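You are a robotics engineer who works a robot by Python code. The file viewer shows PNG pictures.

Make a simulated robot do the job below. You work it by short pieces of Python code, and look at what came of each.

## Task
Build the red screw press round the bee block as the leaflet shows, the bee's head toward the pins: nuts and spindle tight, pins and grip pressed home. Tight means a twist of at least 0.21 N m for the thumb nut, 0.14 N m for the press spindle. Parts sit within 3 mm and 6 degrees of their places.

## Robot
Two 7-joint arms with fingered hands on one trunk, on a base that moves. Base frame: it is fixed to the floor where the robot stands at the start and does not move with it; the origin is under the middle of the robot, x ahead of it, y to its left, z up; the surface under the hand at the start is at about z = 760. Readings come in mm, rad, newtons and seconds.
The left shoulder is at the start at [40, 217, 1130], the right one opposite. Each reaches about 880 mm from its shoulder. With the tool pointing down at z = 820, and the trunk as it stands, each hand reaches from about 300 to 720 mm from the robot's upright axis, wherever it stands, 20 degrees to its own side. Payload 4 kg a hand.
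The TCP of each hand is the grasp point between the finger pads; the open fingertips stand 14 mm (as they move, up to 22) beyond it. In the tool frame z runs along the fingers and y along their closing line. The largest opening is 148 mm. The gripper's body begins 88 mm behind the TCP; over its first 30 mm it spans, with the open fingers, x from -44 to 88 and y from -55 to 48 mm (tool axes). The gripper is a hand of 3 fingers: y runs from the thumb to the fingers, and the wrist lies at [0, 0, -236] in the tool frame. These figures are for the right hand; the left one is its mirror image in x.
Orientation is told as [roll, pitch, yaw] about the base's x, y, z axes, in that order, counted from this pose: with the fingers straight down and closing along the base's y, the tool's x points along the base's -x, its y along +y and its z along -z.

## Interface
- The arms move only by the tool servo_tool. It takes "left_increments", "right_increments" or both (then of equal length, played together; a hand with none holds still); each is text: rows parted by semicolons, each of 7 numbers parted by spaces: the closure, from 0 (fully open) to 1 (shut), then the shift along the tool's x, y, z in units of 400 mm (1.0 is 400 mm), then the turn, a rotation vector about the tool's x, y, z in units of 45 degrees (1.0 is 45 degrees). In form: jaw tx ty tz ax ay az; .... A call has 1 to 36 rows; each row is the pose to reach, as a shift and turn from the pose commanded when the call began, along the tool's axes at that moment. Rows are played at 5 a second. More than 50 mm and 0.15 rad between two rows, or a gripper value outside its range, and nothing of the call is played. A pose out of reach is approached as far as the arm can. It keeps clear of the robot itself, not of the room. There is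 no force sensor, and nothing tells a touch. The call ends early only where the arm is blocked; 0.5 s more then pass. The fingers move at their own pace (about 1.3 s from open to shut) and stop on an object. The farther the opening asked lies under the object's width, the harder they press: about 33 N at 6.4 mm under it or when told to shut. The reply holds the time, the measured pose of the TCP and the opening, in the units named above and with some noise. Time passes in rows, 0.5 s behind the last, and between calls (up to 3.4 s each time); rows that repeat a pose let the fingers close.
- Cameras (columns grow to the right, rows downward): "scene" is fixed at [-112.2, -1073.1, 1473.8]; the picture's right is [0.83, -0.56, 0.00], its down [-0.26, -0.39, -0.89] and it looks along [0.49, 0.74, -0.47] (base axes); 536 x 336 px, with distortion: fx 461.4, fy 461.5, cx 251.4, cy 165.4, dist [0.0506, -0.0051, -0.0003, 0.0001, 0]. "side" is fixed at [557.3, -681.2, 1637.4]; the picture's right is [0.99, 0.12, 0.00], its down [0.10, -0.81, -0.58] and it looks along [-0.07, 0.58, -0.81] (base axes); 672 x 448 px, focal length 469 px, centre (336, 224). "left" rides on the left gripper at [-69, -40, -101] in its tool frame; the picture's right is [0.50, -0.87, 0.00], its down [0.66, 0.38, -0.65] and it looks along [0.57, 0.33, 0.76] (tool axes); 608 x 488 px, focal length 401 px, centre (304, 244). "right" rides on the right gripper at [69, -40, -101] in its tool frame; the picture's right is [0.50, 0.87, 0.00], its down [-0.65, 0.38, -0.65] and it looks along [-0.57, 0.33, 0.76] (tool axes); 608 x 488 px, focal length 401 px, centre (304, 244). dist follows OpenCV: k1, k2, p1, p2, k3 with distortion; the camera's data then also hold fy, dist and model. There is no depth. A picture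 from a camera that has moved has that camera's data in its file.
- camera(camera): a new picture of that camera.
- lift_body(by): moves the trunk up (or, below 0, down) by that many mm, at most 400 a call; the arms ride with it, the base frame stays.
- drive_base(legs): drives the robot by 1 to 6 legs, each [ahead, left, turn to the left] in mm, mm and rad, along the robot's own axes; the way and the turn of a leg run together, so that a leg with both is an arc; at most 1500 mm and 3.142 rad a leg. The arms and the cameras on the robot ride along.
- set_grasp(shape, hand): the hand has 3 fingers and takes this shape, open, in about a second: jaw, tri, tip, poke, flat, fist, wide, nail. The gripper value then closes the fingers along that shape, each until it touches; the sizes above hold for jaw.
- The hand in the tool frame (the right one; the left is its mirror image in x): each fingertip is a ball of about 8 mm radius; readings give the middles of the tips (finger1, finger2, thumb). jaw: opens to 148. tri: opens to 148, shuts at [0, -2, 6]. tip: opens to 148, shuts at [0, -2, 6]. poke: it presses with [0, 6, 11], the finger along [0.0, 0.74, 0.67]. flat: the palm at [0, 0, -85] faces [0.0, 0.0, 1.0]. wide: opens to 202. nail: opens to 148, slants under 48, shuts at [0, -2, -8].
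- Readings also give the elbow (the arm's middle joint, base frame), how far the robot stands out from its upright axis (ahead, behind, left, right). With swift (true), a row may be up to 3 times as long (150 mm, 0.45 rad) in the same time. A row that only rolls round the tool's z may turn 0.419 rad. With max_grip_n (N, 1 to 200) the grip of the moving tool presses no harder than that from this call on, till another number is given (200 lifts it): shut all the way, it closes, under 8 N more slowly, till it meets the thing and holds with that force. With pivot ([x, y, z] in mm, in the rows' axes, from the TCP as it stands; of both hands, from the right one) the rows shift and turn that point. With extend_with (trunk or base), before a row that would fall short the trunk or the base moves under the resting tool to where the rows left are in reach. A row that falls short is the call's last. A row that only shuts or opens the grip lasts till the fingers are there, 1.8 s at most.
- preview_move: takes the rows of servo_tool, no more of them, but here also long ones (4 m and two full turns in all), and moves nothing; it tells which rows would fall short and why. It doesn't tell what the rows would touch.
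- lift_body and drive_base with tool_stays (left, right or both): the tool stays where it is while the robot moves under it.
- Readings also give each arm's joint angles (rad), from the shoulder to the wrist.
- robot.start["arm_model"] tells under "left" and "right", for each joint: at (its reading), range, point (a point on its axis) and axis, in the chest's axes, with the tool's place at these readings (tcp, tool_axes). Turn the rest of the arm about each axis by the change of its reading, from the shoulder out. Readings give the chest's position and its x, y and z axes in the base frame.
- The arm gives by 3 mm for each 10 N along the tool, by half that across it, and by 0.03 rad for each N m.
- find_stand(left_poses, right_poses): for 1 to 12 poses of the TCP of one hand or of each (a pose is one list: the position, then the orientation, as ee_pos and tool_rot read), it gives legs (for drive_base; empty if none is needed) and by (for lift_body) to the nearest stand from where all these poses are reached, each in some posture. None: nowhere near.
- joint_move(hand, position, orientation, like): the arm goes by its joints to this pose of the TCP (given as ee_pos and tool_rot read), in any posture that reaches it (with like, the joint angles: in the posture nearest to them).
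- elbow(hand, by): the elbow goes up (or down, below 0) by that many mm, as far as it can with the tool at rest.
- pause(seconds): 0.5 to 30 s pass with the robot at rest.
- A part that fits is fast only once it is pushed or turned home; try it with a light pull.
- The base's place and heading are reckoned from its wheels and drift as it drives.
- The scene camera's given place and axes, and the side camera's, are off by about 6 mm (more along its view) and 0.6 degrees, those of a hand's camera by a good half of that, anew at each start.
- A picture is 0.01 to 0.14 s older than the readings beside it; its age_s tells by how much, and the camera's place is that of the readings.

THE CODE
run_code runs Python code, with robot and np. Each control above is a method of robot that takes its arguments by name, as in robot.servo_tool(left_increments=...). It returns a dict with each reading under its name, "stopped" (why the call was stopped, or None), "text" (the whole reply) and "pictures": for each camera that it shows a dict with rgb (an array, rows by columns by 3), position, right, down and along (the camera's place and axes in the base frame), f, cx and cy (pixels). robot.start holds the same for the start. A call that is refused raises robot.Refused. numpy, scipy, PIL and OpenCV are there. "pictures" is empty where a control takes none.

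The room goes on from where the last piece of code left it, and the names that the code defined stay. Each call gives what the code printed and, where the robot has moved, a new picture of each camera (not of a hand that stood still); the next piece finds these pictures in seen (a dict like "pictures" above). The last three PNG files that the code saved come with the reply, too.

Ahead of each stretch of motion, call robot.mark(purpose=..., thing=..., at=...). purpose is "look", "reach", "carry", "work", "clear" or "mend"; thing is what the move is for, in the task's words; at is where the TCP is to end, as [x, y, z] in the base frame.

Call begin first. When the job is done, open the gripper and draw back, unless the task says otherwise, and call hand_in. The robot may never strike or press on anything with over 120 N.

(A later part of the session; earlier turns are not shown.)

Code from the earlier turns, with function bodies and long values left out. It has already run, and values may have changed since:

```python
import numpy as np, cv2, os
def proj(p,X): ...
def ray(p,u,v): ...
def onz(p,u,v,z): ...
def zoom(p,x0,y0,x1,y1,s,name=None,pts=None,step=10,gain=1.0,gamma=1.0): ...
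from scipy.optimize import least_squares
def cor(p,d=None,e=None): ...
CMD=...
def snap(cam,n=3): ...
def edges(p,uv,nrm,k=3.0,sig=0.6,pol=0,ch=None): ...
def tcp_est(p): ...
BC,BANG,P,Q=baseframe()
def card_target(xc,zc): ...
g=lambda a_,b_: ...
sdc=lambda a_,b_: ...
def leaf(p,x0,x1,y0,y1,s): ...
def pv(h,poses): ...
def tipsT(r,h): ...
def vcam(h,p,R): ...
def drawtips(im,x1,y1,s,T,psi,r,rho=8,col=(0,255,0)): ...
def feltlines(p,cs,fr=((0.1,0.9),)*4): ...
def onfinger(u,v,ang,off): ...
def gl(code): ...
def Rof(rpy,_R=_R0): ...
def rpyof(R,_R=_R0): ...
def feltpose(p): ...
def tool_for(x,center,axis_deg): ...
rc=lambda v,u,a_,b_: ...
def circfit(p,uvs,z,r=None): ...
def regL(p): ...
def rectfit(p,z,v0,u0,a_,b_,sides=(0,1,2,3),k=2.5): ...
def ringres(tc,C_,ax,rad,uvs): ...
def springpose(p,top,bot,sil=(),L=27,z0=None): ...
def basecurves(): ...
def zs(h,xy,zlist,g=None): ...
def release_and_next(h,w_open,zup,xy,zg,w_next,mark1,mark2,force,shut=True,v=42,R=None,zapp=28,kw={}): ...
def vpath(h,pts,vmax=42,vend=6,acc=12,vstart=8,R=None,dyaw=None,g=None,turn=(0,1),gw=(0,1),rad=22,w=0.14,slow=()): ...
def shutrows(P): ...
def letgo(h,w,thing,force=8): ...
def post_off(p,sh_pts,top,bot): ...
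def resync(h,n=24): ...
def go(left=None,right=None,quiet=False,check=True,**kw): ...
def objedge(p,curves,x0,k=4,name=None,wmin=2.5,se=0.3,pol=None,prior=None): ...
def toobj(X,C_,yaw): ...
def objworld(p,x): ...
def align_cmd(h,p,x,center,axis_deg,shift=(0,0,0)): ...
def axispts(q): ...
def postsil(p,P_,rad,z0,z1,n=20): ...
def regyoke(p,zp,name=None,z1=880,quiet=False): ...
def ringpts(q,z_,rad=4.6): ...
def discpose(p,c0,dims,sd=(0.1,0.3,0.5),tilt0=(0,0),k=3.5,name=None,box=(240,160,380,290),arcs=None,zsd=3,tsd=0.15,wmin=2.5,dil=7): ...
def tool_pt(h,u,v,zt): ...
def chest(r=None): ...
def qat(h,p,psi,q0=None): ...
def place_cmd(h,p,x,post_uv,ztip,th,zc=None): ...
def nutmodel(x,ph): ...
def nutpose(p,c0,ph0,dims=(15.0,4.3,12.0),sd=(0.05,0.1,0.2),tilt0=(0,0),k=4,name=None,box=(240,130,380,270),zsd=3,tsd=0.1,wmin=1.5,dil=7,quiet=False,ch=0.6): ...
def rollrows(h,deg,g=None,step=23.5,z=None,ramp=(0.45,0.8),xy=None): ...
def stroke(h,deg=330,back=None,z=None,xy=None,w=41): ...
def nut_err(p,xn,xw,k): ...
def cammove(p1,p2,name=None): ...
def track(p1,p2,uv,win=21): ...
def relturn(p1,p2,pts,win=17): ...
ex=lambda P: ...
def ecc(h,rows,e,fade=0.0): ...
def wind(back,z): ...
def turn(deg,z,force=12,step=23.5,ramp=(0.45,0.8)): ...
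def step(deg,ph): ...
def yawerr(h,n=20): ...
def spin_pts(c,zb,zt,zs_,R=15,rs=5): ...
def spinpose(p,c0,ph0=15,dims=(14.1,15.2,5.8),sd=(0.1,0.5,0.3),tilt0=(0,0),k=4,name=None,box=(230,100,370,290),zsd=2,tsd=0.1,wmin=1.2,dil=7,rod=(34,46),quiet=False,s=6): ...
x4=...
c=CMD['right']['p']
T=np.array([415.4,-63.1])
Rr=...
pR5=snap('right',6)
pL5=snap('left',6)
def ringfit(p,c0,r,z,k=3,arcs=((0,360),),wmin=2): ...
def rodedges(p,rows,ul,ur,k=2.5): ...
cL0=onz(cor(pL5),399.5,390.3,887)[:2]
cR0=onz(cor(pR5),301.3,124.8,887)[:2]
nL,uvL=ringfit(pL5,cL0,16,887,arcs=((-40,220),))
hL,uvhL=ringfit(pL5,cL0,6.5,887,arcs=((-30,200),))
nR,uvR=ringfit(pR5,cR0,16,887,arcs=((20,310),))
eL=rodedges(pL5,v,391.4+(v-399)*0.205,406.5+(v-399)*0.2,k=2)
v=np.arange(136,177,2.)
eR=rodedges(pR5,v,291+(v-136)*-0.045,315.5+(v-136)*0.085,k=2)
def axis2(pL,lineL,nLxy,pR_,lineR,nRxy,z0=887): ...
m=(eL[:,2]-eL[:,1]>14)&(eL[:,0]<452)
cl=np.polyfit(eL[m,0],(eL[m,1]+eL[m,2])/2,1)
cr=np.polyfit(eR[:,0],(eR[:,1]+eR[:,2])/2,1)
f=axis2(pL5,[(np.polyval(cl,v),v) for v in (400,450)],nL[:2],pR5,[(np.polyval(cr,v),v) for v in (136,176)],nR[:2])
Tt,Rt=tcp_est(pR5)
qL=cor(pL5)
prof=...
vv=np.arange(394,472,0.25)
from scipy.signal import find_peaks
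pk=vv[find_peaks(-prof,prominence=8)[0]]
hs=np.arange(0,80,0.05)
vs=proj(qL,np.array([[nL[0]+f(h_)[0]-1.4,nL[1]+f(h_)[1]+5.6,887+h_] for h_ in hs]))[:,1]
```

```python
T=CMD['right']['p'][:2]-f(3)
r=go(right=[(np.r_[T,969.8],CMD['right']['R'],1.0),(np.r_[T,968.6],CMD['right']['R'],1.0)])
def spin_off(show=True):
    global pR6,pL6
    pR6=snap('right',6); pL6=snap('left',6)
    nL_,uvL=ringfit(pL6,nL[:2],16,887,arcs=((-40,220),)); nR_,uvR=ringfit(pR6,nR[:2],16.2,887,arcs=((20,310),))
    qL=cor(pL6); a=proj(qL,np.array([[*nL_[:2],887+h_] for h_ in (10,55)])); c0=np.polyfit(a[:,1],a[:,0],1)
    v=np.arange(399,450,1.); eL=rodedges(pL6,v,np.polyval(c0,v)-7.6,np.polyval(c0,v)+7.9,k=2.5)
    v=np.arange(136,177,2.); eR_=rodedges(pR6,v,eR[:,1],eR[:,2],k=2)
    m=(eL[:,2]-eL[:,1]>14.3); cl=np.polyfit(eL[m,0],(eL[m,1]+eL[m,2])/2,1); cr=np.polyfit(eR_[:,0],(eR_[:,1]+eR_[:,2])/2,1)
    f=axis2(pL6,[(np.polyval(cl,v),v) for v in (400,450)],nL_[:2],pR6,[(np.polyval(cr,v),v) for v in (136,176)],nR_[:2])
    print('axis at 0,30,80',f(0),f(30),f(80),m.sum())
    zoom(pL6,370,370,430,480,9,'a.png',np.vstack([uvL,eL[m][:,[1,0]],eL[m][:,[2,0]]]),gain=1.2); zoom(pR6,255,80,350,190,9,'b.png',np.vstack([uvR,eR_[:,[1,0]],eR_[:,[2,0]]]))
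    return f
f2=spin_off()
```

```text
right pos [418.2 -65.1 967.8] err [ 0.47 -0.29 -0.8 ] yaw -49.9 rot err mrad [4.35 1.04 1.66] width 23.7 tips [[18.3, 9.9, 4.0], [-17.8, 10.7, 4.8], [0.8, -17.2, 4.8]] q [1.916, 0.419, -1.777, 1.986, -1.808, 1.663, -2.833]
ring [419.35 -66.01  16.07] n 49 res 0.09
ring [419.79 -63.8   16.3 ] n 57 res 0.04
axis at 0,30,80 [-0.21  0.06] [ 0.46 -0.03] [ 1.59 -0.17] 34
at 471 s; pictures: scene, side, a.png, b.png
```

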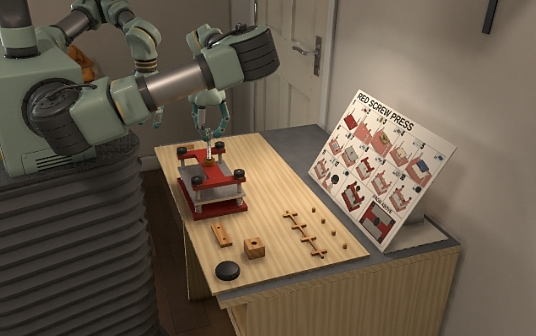

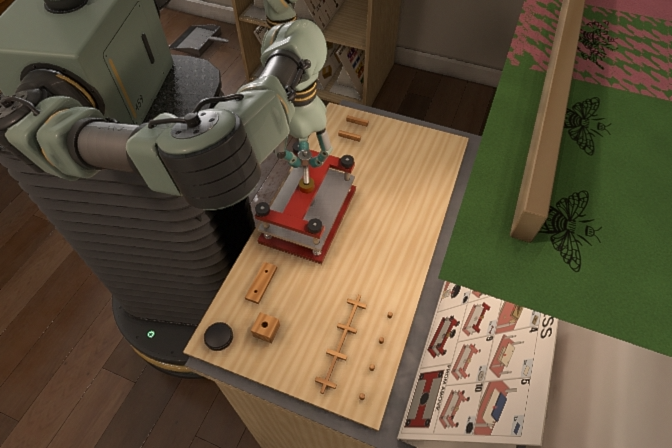

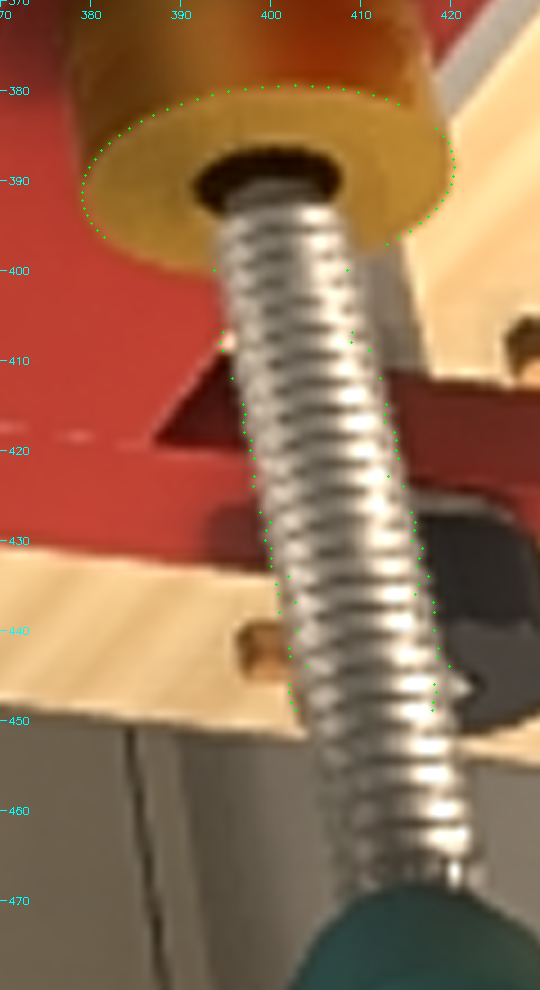

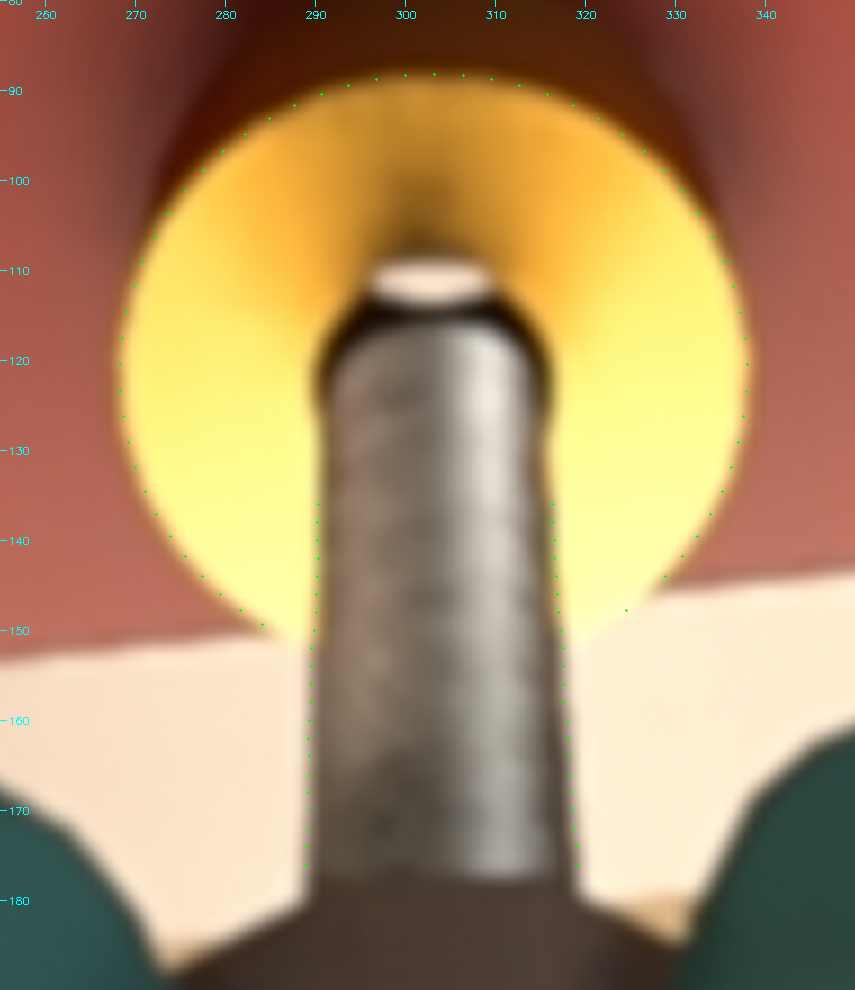

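```python
def spin_state(name=True):
    global pRs,pLs
    pRs=snap('right',4); pLs=snap('left',4); Tt,Rt=tcp_est(pRs)
    print('tcp',Tt,'err',Tt-CMD['right']['p'])
    x=spinpose(pRs,XS[:3],ph0=np.degrees(XS[5]),tilt0=XS[3:5],rod=None,tsd=0.01,zsd=1.5,k=2.5,name='b.png',box=(230,90,370,290),dims=(14.1,15.9,6.0),sd=(0.03,0.2,0.2),s=5)
    zoom(pLs,360,350,450,488,7,'a.png',gain=1.2); return x
XS=x4.copy(); XS[3:5]=0
r=go(right=zs('right',T,[967.4,966.2,965,963.5,962,960.5]))
x=spin_state()
```

```text
right pos [416.6 -66.  961.4] err [-1.13 -1.19  0.9 ] yaw -49.8 rot err mrad [3.58 0.4  3.66] width 22.9 tips [[16.5, 7.7, 4.1], [-14.0, 8.7, 3.4], [0.1, -14.1, 4.0]] q [1.902, 0.421, -1.784, 1.995, -1.822, 1.651, -2.82]
tcp [418.65 -66.7  961.62] err [ 0.92 -1.88  1.12]
top centre [-1.64  3.75  0.92] tilt [0.27 1.22] phase 13.3 dims [14.08 16.45  6.  ] sd [0.22 0.14 0.3  0.35 0.35 1.03] n [32, 10, 0] res 0.21
at 473 s; pictures: scene, right, side, b.png, a.png
```

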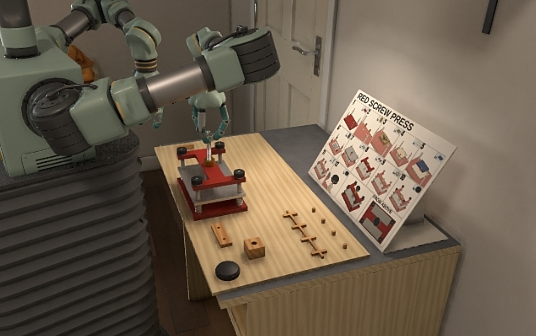

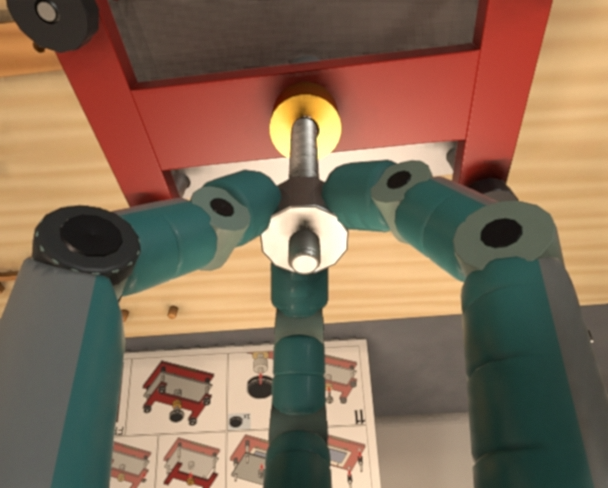

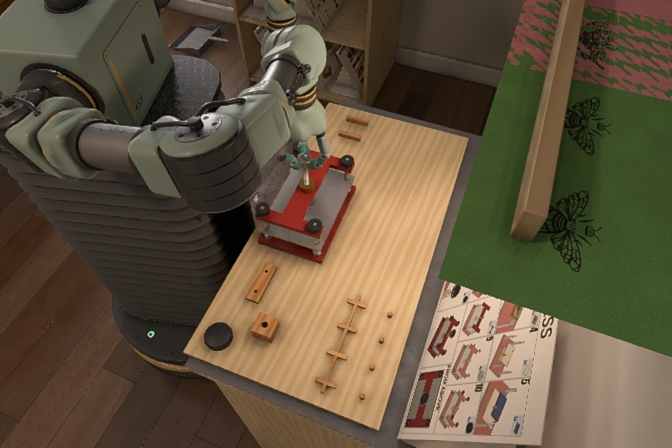

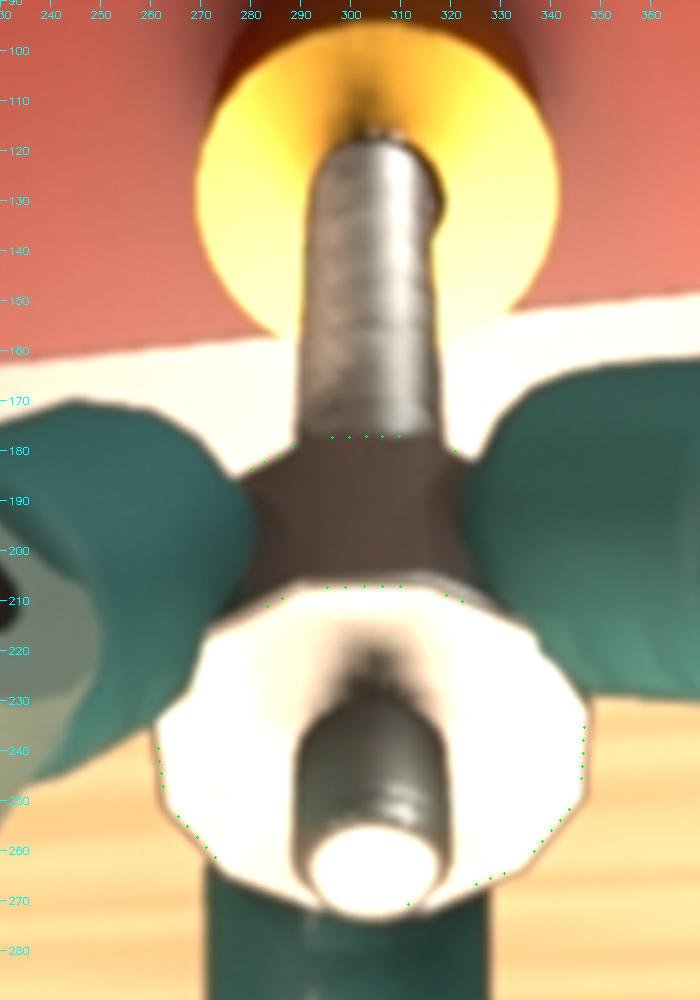

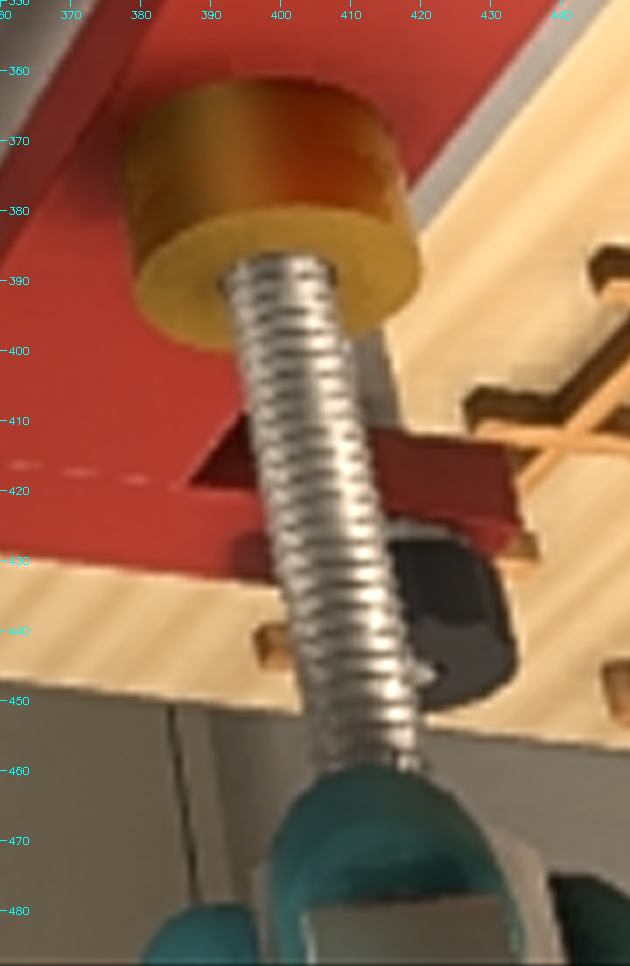

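```python
def spin_axis(vL=(400,452),vR=(140,175)):
    nL_,uvL=ringfit(pLs,nL[:2],16,887,arcs=((-40,220),)); nR_,uvR=ringfit(pRs,nR[:2],16.2,887,arcs=((20,310),))
    qL=cor(pLs); a=proj(qL,np.array([[*nL_[:2],887+h_] for h_ in (10,55)])); c0=np.polyfit(a[:,1],a[:,0],1)
    v=np.arange(*vL,1.); eL=rodedges(pLs,v,np.polyval(c0,v)-7.8,np.polyval(c0,v)+7.8,k=2.0)
    v=np.arange(*vR,2.); eR_=rodedges(pRs,v,np.interp(v,eR[:,0],eR[:,1]),np.interp(v,eR[:,0],eR[:,2]),k=2.5)
    m=(eL[:,2]-eL[:,1]>14.3); cl=np.polyfit(eL[m,0],(eL[m,1]+eL[m,2])/2,1); cr=np.polyfit(eR_[:,0],(eR_[:,1]+eR_[:,2])/2,1)
    f=axis2(pLs,[(np.polyval(cl,v),v) for v in vL],nL_[:2],pRs,[(np.polyval(cr,v),v) for v in vR],nR_[:2])
    print('axis at 0,30,70',f(0),f(30),f(70),m.sum()); return f,nR_
f3,nR3=spin_axis()
for p,n in ((pR5,nR),(pR6,np.array([419.79,-63.8])),(pRs,nR3)):
    Tt,Rt=tcp_est(p); print('tcp rel nut',Tt-np.r_[n[:2],887],'cmd',p['cmd']['p'])
```

```text
ring [419.37 -66.02  16.1 ] n 49 res 0.1
ring [419.45 -63.34  16.31] n 57 res 0.11
axis at 0,30,70 [ 0.39 -1.04] [ 0.42 -1.1 ] [ 0.45 -1.18] 47
tcp rel nut [-2.86 -0.65 84.5 ] cmd [415.4 -63.1 971.5]
tcp rel nut [-0.33 -2.34 82.16] cmd [417.73 -64.81 968.6 ]
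tcp rel nut [-0.8  -3.35 74.62] cmd [417.73 -64.81 960.5 ]
at 473 s; pictures: none, as the robot has not moved
```

```python
T=T+[-0.2,1.0]
r=go(right=zs('right',T,[960,958.5,957,955.2,953.5]))
x=spin_state(); f3,nR3=spin_axis(vL=(400,444),vR=(148,175))
```

```text
right pos [418.9 -64.1 954. ] err [ 1.37 -0.29  0.5 ] yaw -49.8 rot err mrad [3.58 0.4  3.66] width 22.6 tips [[16.5, 7.7, 4.1], [-14.0, 8.7, 3.4], [0.1, -14.1, 4.0]] q [1.89, 0.417, -1.791, 1.995, -1.833, 1.641, -2.813]
tcp [419.12 -65.62 954.8 ] err [ 1.6  -1.81  1.3 ]
top centre [-1.19  3.43  0.52] tilt [0.07 0.92] phase 13.8 dims [14.09 16.24  6.  ] sd [0.23 0.15 0.31 0.37 0.44 1.12] n [26, 9, 0] res 0.19
ring [419.29 -65.77  16.09] n 49 res 0.1
ring [419.12 -63.39  16.31] n 57 res 0.1
axis at 0,30,70 [ 0.17 -0.56] [ 0.93 -0.44] [ 1.93 -0.29] 36
at 474 s; pictures: scene, right, side, b.png, a.png
```

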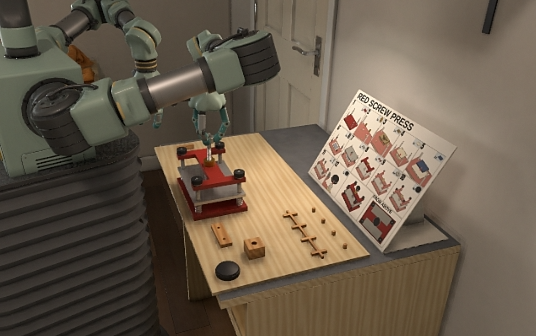

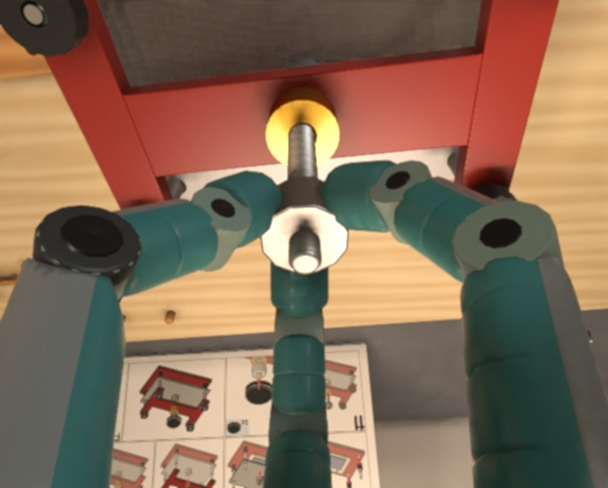

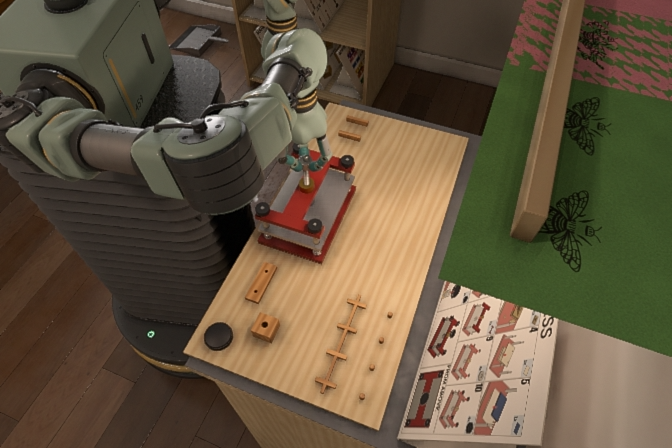

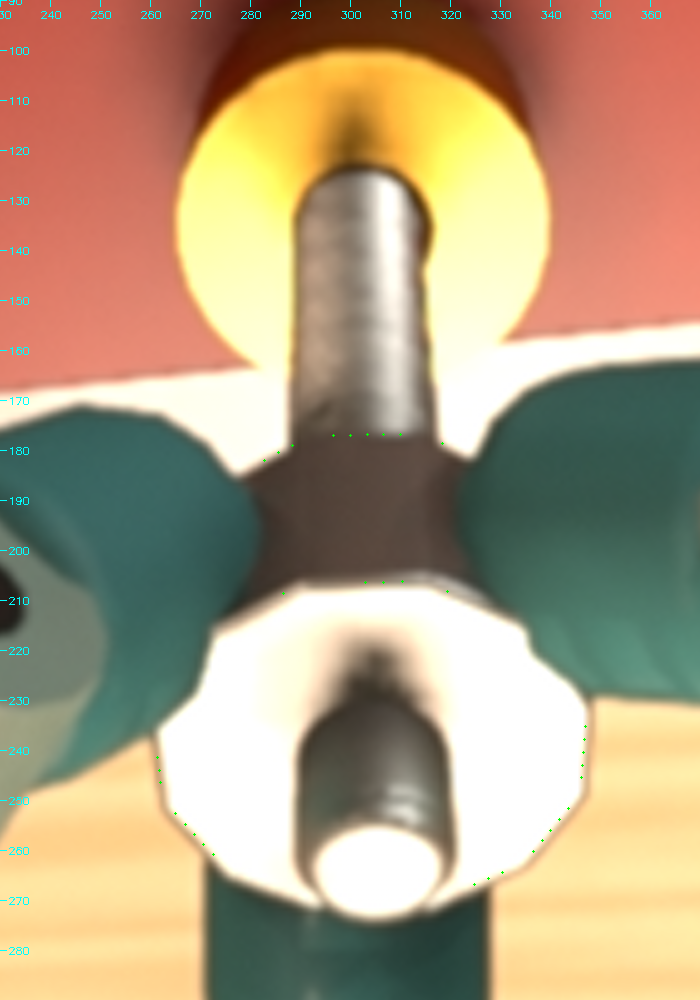

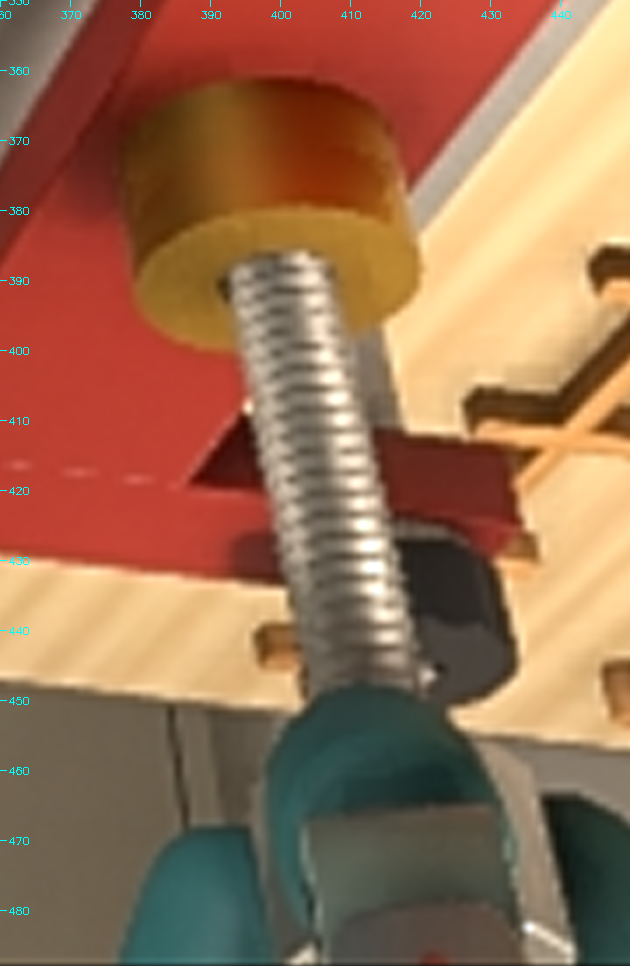

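```python
T=T+[-0.9,0.2]
r=go(right=zs('right',T,[952.5,950.8,949,947.2,945.5]))
x=spin_state(); f3,nR3=spin_axis(vL=(400,432),vR=(156,175))
```

```text
right pos [415.8 -63.1 945.5] err [-0.83  0.51  0.  ] yaw -50.0 rot err mrad [3.58 0.4  0.66] width 22.6 tips [[14.5, 9.2, 3.7], [-14.0, 8.7, 3.4], [0.1, -14.1, 4.0]] q [1.876, 0.415, -1.796, 2.004, -1.847, 1.63, -2.794]
tcp [417.9  -65.55 946.54] err [ 1.27 -1.93  1.04]
top centre [-1.33  3.62  0.81] tilt [0.03 0.23] phase 14.4 dims [14.09 16.17  6.  ] sd [0.24 0.16 0.31 0.38 0.49 1.16] n [22, 9, 0] res 0.14
ring [419.18 -65.7   16.08] n 49 res 0.07
ring [419.09 -63.92  16.19] n 57 res 0.11
axis at 0,30,70 [-0.56 -0.1 ] [-0.32  0.3 ] [0.01 0.84] 28
at 475 s; pictures: scene, right, side, b.png, a.png
```

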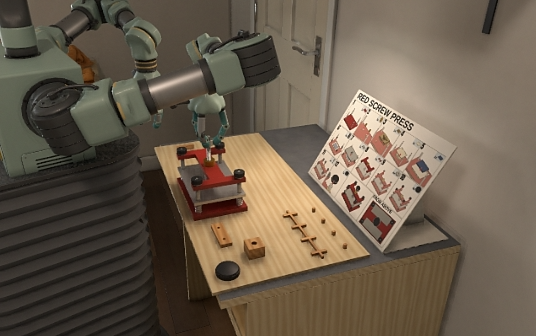

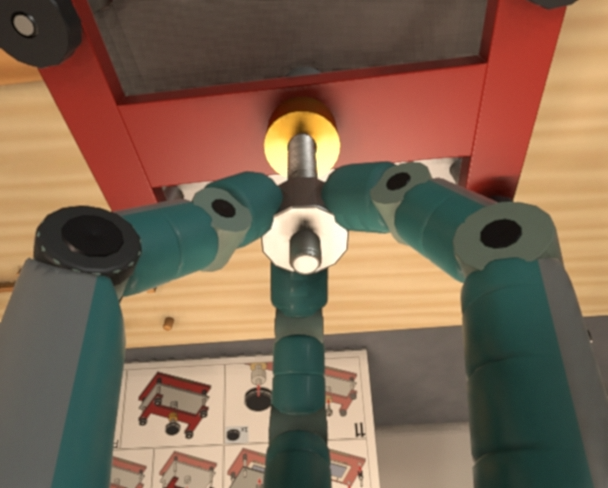

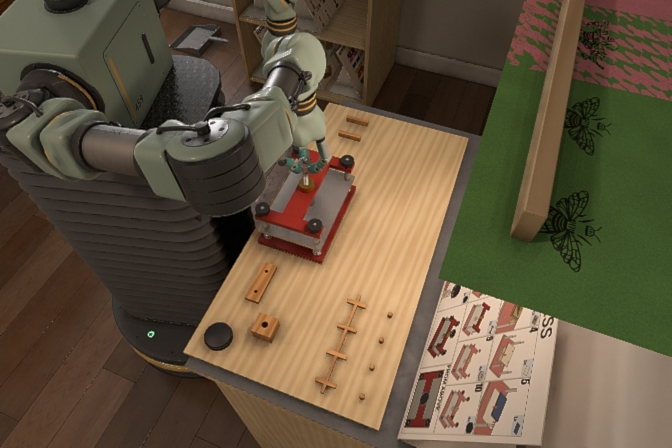

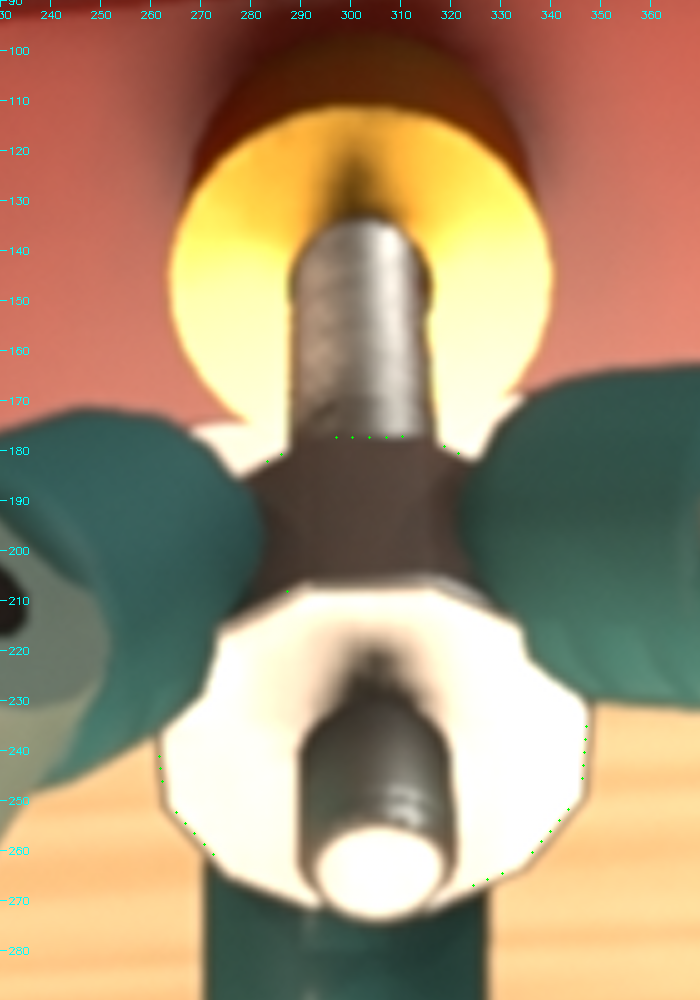

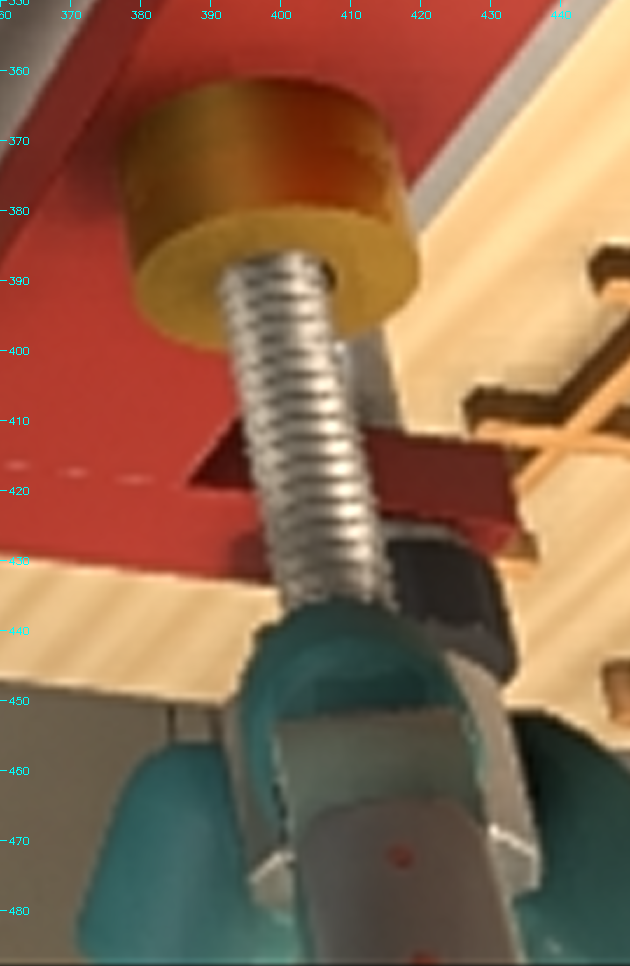

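```python
T=T+[0.2,-0.3]
r=go(right=zs('right',T,[943.5,941.5,939.5,937.5,935.5]))
x=spin_state()
```

```text
right pos [414.8 -63.7 938.7] err [-2.03  0.21  3.2 ] yaw -49.8 rot err mrad [ 4.63 -3.95  3.66] width 22.6 tips [[14.5, 9.2, 3.7], [-14.0, 8.7, 3.4], [0.1, -14.1, 4.0]] q [1.862, 0.417, -1.805, 2.009, -1.864, 1.616, -2.784]
tcp [417.57 -65.15 938.86] err [ 0.74 -1.23  3.36]
top centre [-1.84  3.71  1.07] tilt [0.31 1.05] phase 14.7 dims [14.08 16.37  6.  ] sd [0.22 0.14 0.3  0.34 0.34 1.  ] n [30, 9, 0] res 0.14
at 477 s; pictures: scene, right, side, b.png, a.png
```

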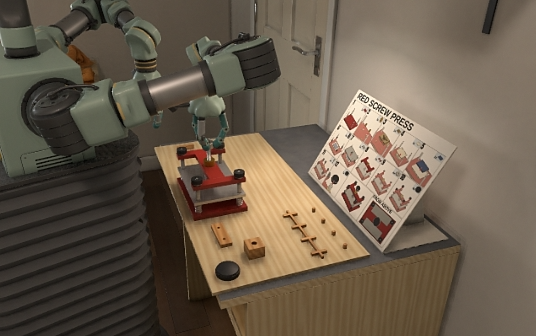

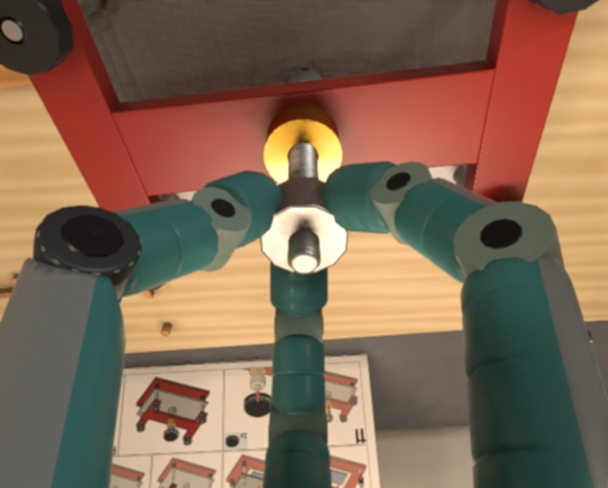

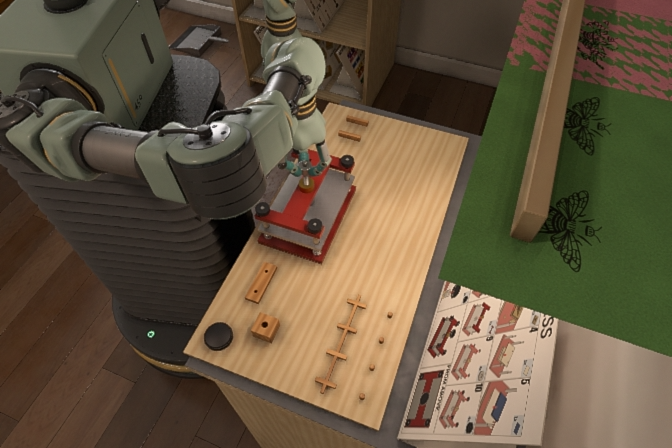

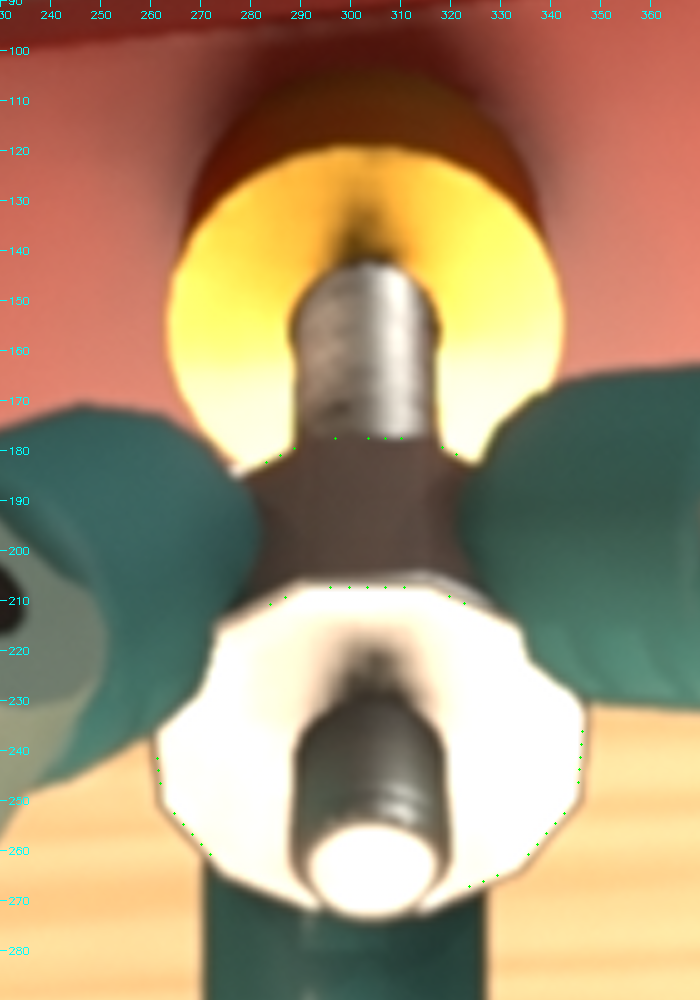

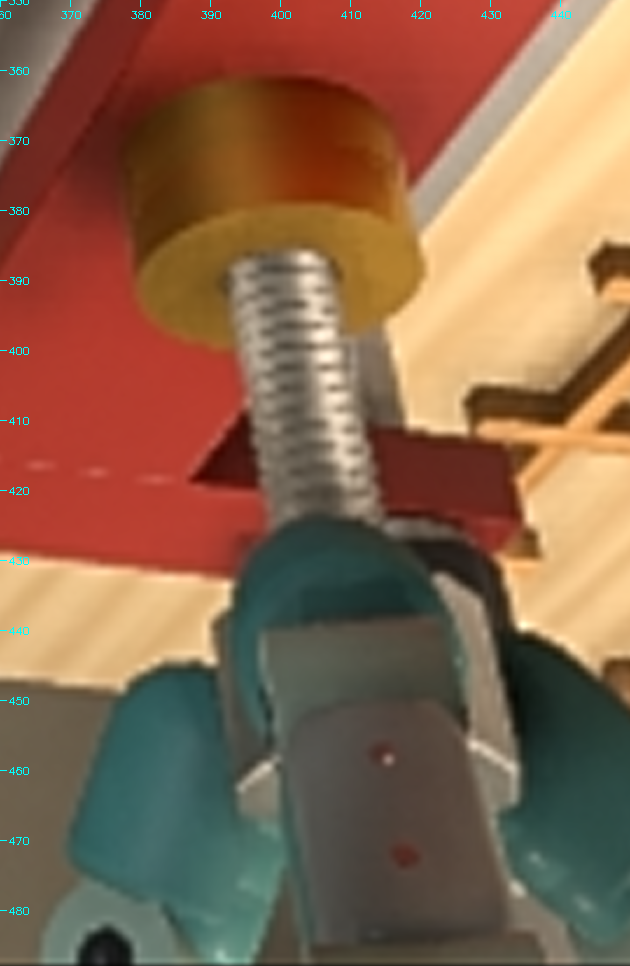

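```python
robot.mark(purpose='work',thing='press spindle',at=[417,-63,933])
z0=tcp_est(pRs)[0][2]
rows=ecc('right',rollrows('right',-332,z=934.0,step=23.0),(-0.6,1.7))
print(len(rows),rows[-1][0])
try: r=go(right=rows,max_grip_n=12)
except robot.Refused as e: print('refused',e)
XS=x.copy(); XS[3:5]=0
x=spin_state()
```

```text
16 [417.32 -64.63 934.  ]
right pos [417.7 -64.7 934.6] err [ 0.38 -0.07  0.6 ] yaw -22.0 rot err mrad [ 2.6   1.11 -0.03] width 22.5 tips [[15.4, 8.2, 4.6], [-14.0, 8.7, 3.4], [0.1, -14.1, 4.0]] q [1.419, 0.401, -1.255, 2.005, -2.478, 2.361, 2.649]
tcp [418.3  -66.01 934.41] err [ 0.98 -1.37  0.41]
top centre [-1.79  4.06  1.24] tilt [0.2  0.83] phase 12.6 dims [14.09 16.4   6.  ] sd [0.21 0.13 0.29 0.32 0.34 0.93] n [31, 11, 0] res 0.14
at 480 s; pictures: scene, right, side, b.png, a.png
```

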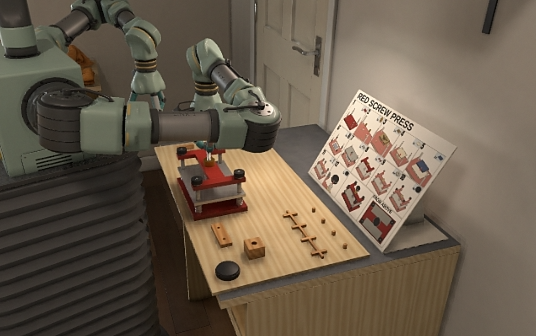

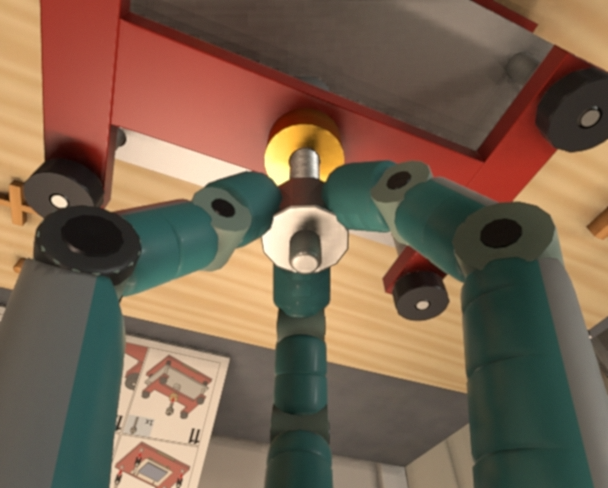

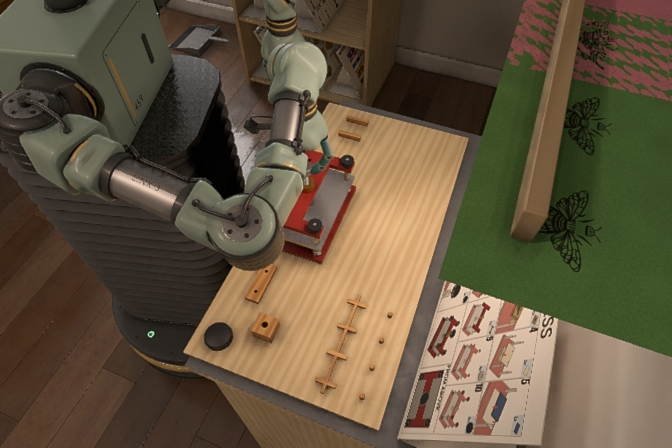

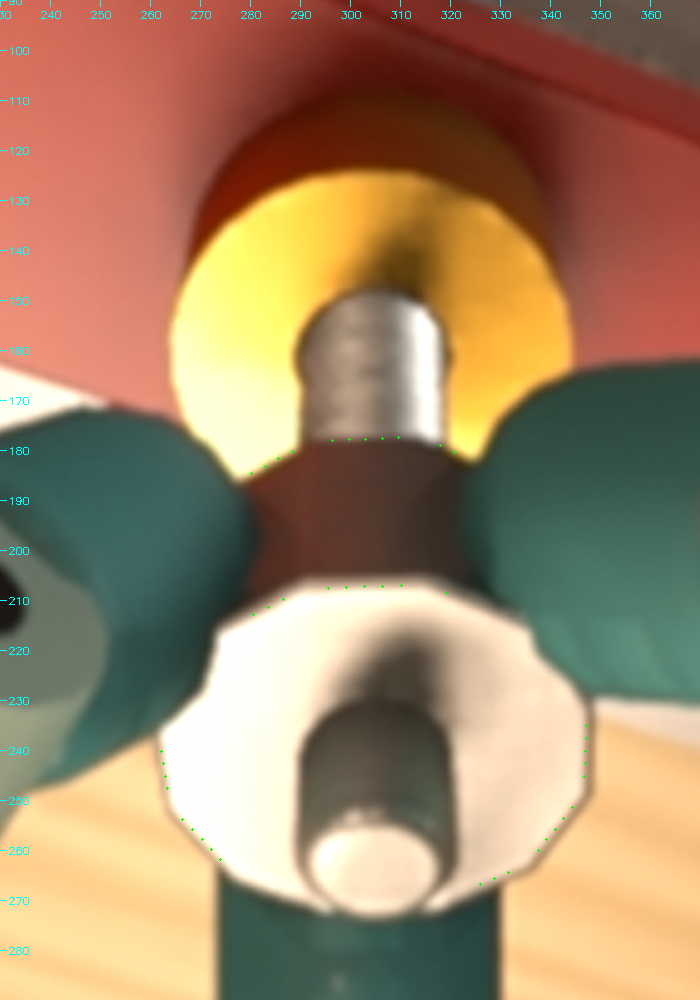

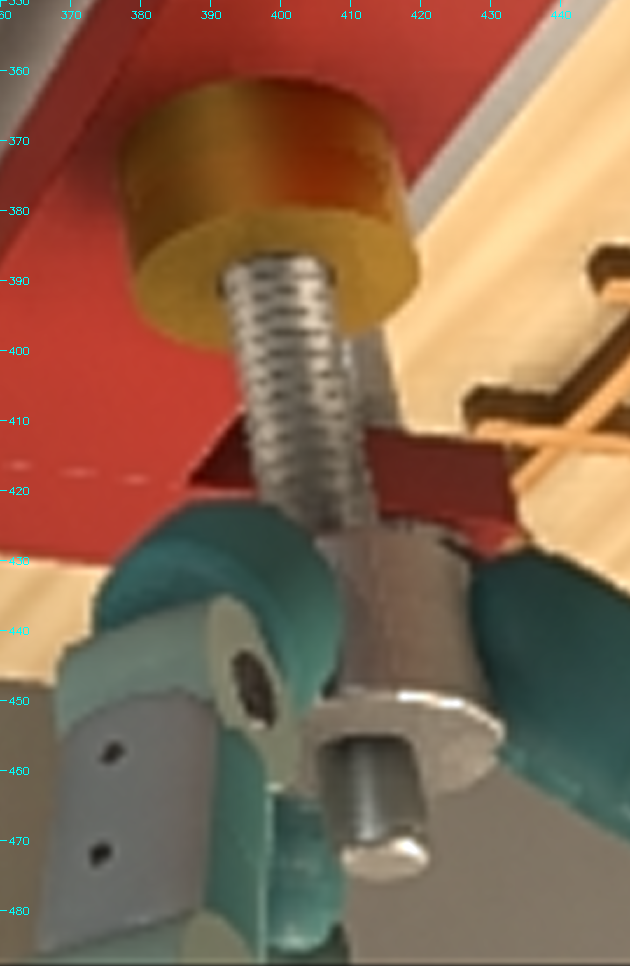

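```python
def collar_h(pL,show=None):
    """height of the stub's top over the brass nut's top, from the resting left camera"""
    return None
pLa=pLs; za=tcp_est(pRs)[0][2]
r=go(right=zs('right',CMD['right']['p'][:2],[932.5,931.0]))
x=spin_state()
print('moved',tcp_est(pRs)[0][2]-za, track(pLa,pLs,[(415,472),(420,450),(399,381)],win=13)-np.array([(415,472),(420,450),(399,381)]))
```

```text
right pos [417.8 -64.6 934.5] err [0.48 0.03 3.5 ] yaw -21.9 rot err mrad [5.21 2.21 0.96] width 21.7 tips [[15.4, 8.2, 4.6], [-14.0, 8.7, 3.4], [0.0, -14.5, 5.2]] q [1.417, 0.401, -1.255, 2.004, -2.478, 2.36, 2.648]
tcp [418.53 -65.84 934.33] err [ 1.21 -1.21  3.33]
top centre [-1.8   3.88  1.21] tilt [0.18 0.93] phase 12.6 dims [14.09 16.42  6.  ] sd [0.21 0.13 0.29 0.32 0.33 0.95] n [31, 11, 0] res 0.16
moved -0.08043854989637111 [[ 0.79 -0.14]
 [ 0.96 -0.08]
 [ 0.17 -0.02]]
at 481 s; pictures: scene, side, b.png, a.png
```

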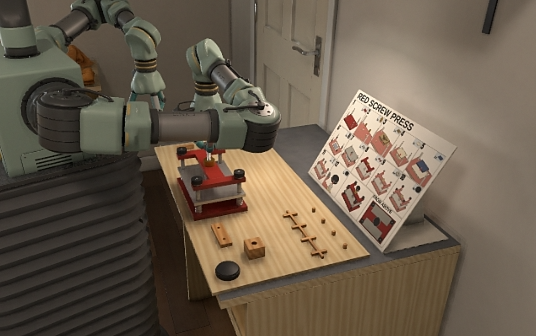

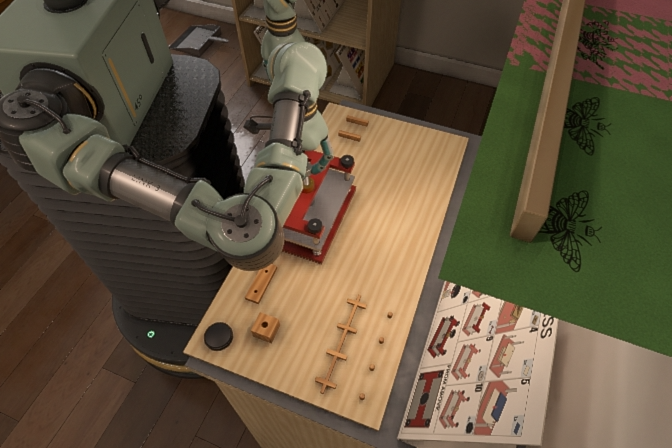

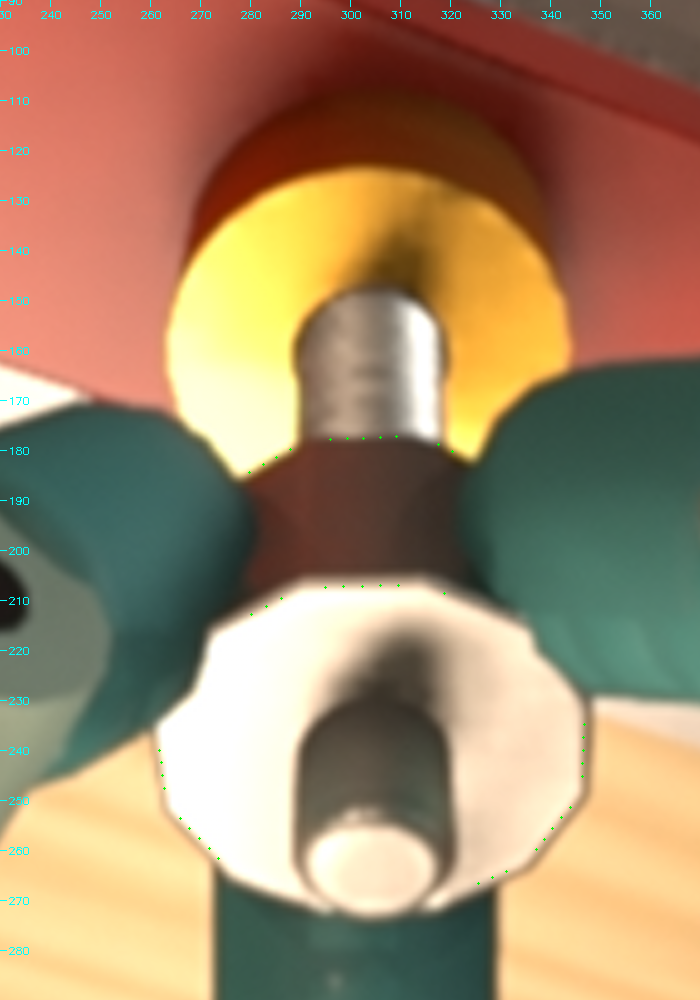

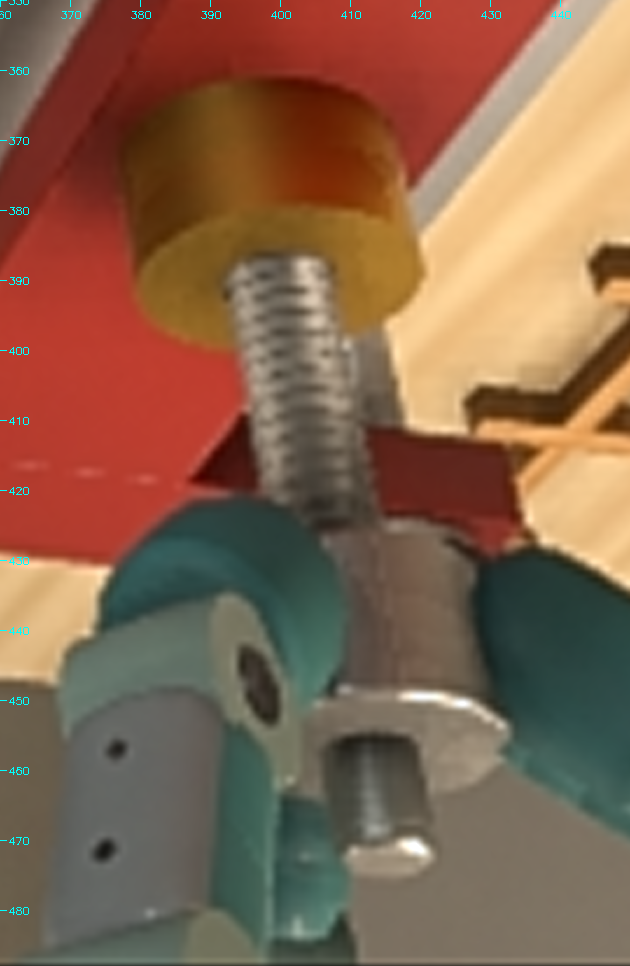

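```python
def nut_tool(p,quiet=True):
    """brass nut's top centre in the tool frame, from its visible rim"""
    q=cor(p); Tt,Rt=tcp_est(p); a0=np.degrees(np.arctan2(*(q['position'][:2]-BC[:2])[::-1]))
    th=np.radians(a0+np.arange(-105,105,4.)); x=np.array([419.0,-63.6]); rr=16.2
    W=lambda x,t:proj(q,np.c_[x[0]+rr*np.cos(t),x[1]+rr*np.sin(t),np.full(len(t),887.)])
    im=np.asarray(p['rgb']); teal=cv2.dilate(((im[...,1]>im[...,0]+5)&(im[...,1]>18)).astype(np.uint8),np.ones((7,7)))
    for kk in (6,4,2,1.5):
        uv=W(x,th); t_=W(x,th+1e-3)-uv; t_/=np.linalg.norm(t_,axis=1)[:,None]; N=np.c_[t_[:,1],-t_[:,0]]
        E_,w=edges(p,uv,N,kk); m=(w>2)&(teal[uv[:,1].astype(int),uv[:,0].astype(int)]==0)
        s_=least_squares(lambda y:((W(y,th)-E_)*N).sum(1)[m],x,loss='soft_l1',f_scale=0.25); x=s_.x
    nt=Rt.T@(np.r_[x,Tt[2]]-Tt); print('brass nut',x,'axis in tool',nt[:2],'n',m.sum(),'res',np.median(np.abs(s_.fun)).round(2)); return nt,W(x,th)[m]
nt,uv=nut_tool(pRs)
AS=CMD['right']['p'][:2]+(CMD['right']['R']@np.r_[nt[:2]-[0.1,0.9],0])[:2]; print('axis cmd',AS)
A,B,C,D=stroke('right',z=933.6,xy=AS,back=333,w=42)
r=go(right=A+B,max_grip_n=10)
def look_spindle(ph=15,zt=-1.3):
    global pRs,pLs
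    pRs=snap('right',4); pLs=snap('left',4); Tt,Rt=tcp_est(pRs); print('tcp',Tt,'err',Tt-CMD['right']['p'])
    nt,uv=nut_tool(pRs)
    x=spinpose(pRs,[nt[0],nt[1],zt],ph0=ph,rod=None,tsd=0.005,zsd=0.5,k=3,dims=(14.1,15.7,6.0),sd=(0.1,0.3,0.2),name='b.png',box=(230,110,370,290),s=5)
    zoom(pLs,340,300,450,488,5.5,'a.png',gain=1.3); return nt,x
nt,x=look_spindle()
```

```text
brass nut [418.65 -63.16] axis in tool [0.89 2.53] n 49 res 0.12
axis cmd [417.21 -62.82]
right pos [417.2 -63.5 933.4] err [-0.01 -0.68 -0.2 ] yaw -49.0 rot err mrad [0.2  2.82 0.21] width 40.9 tips [[25.2, 14.1, 6.4], [-25.6, 14.8, 5.9], [-0.2, -27.7, 6.4]] q [1.922, 0.391, -1.904, 2.002, -1.787, 1.504, -2.775]
tcp [419.68 -65.17 933.95] err [ 2.48 -2.35  0.35]
brass nut [419.89 -63.55] axis in tool [1.08 1.22] n 53 res 0.11
top centre [-0.47  2.11 -1.09] tilt [0.16 0.47] phase 15.6 dims [13.91 16.68  6.  ] sd [0.29 0.17 0.4  0.17 0.18 0.67] n [53, 24, 0] res 0.15
at 485 s; pictures: scene, right, side, b.png, a.png
```

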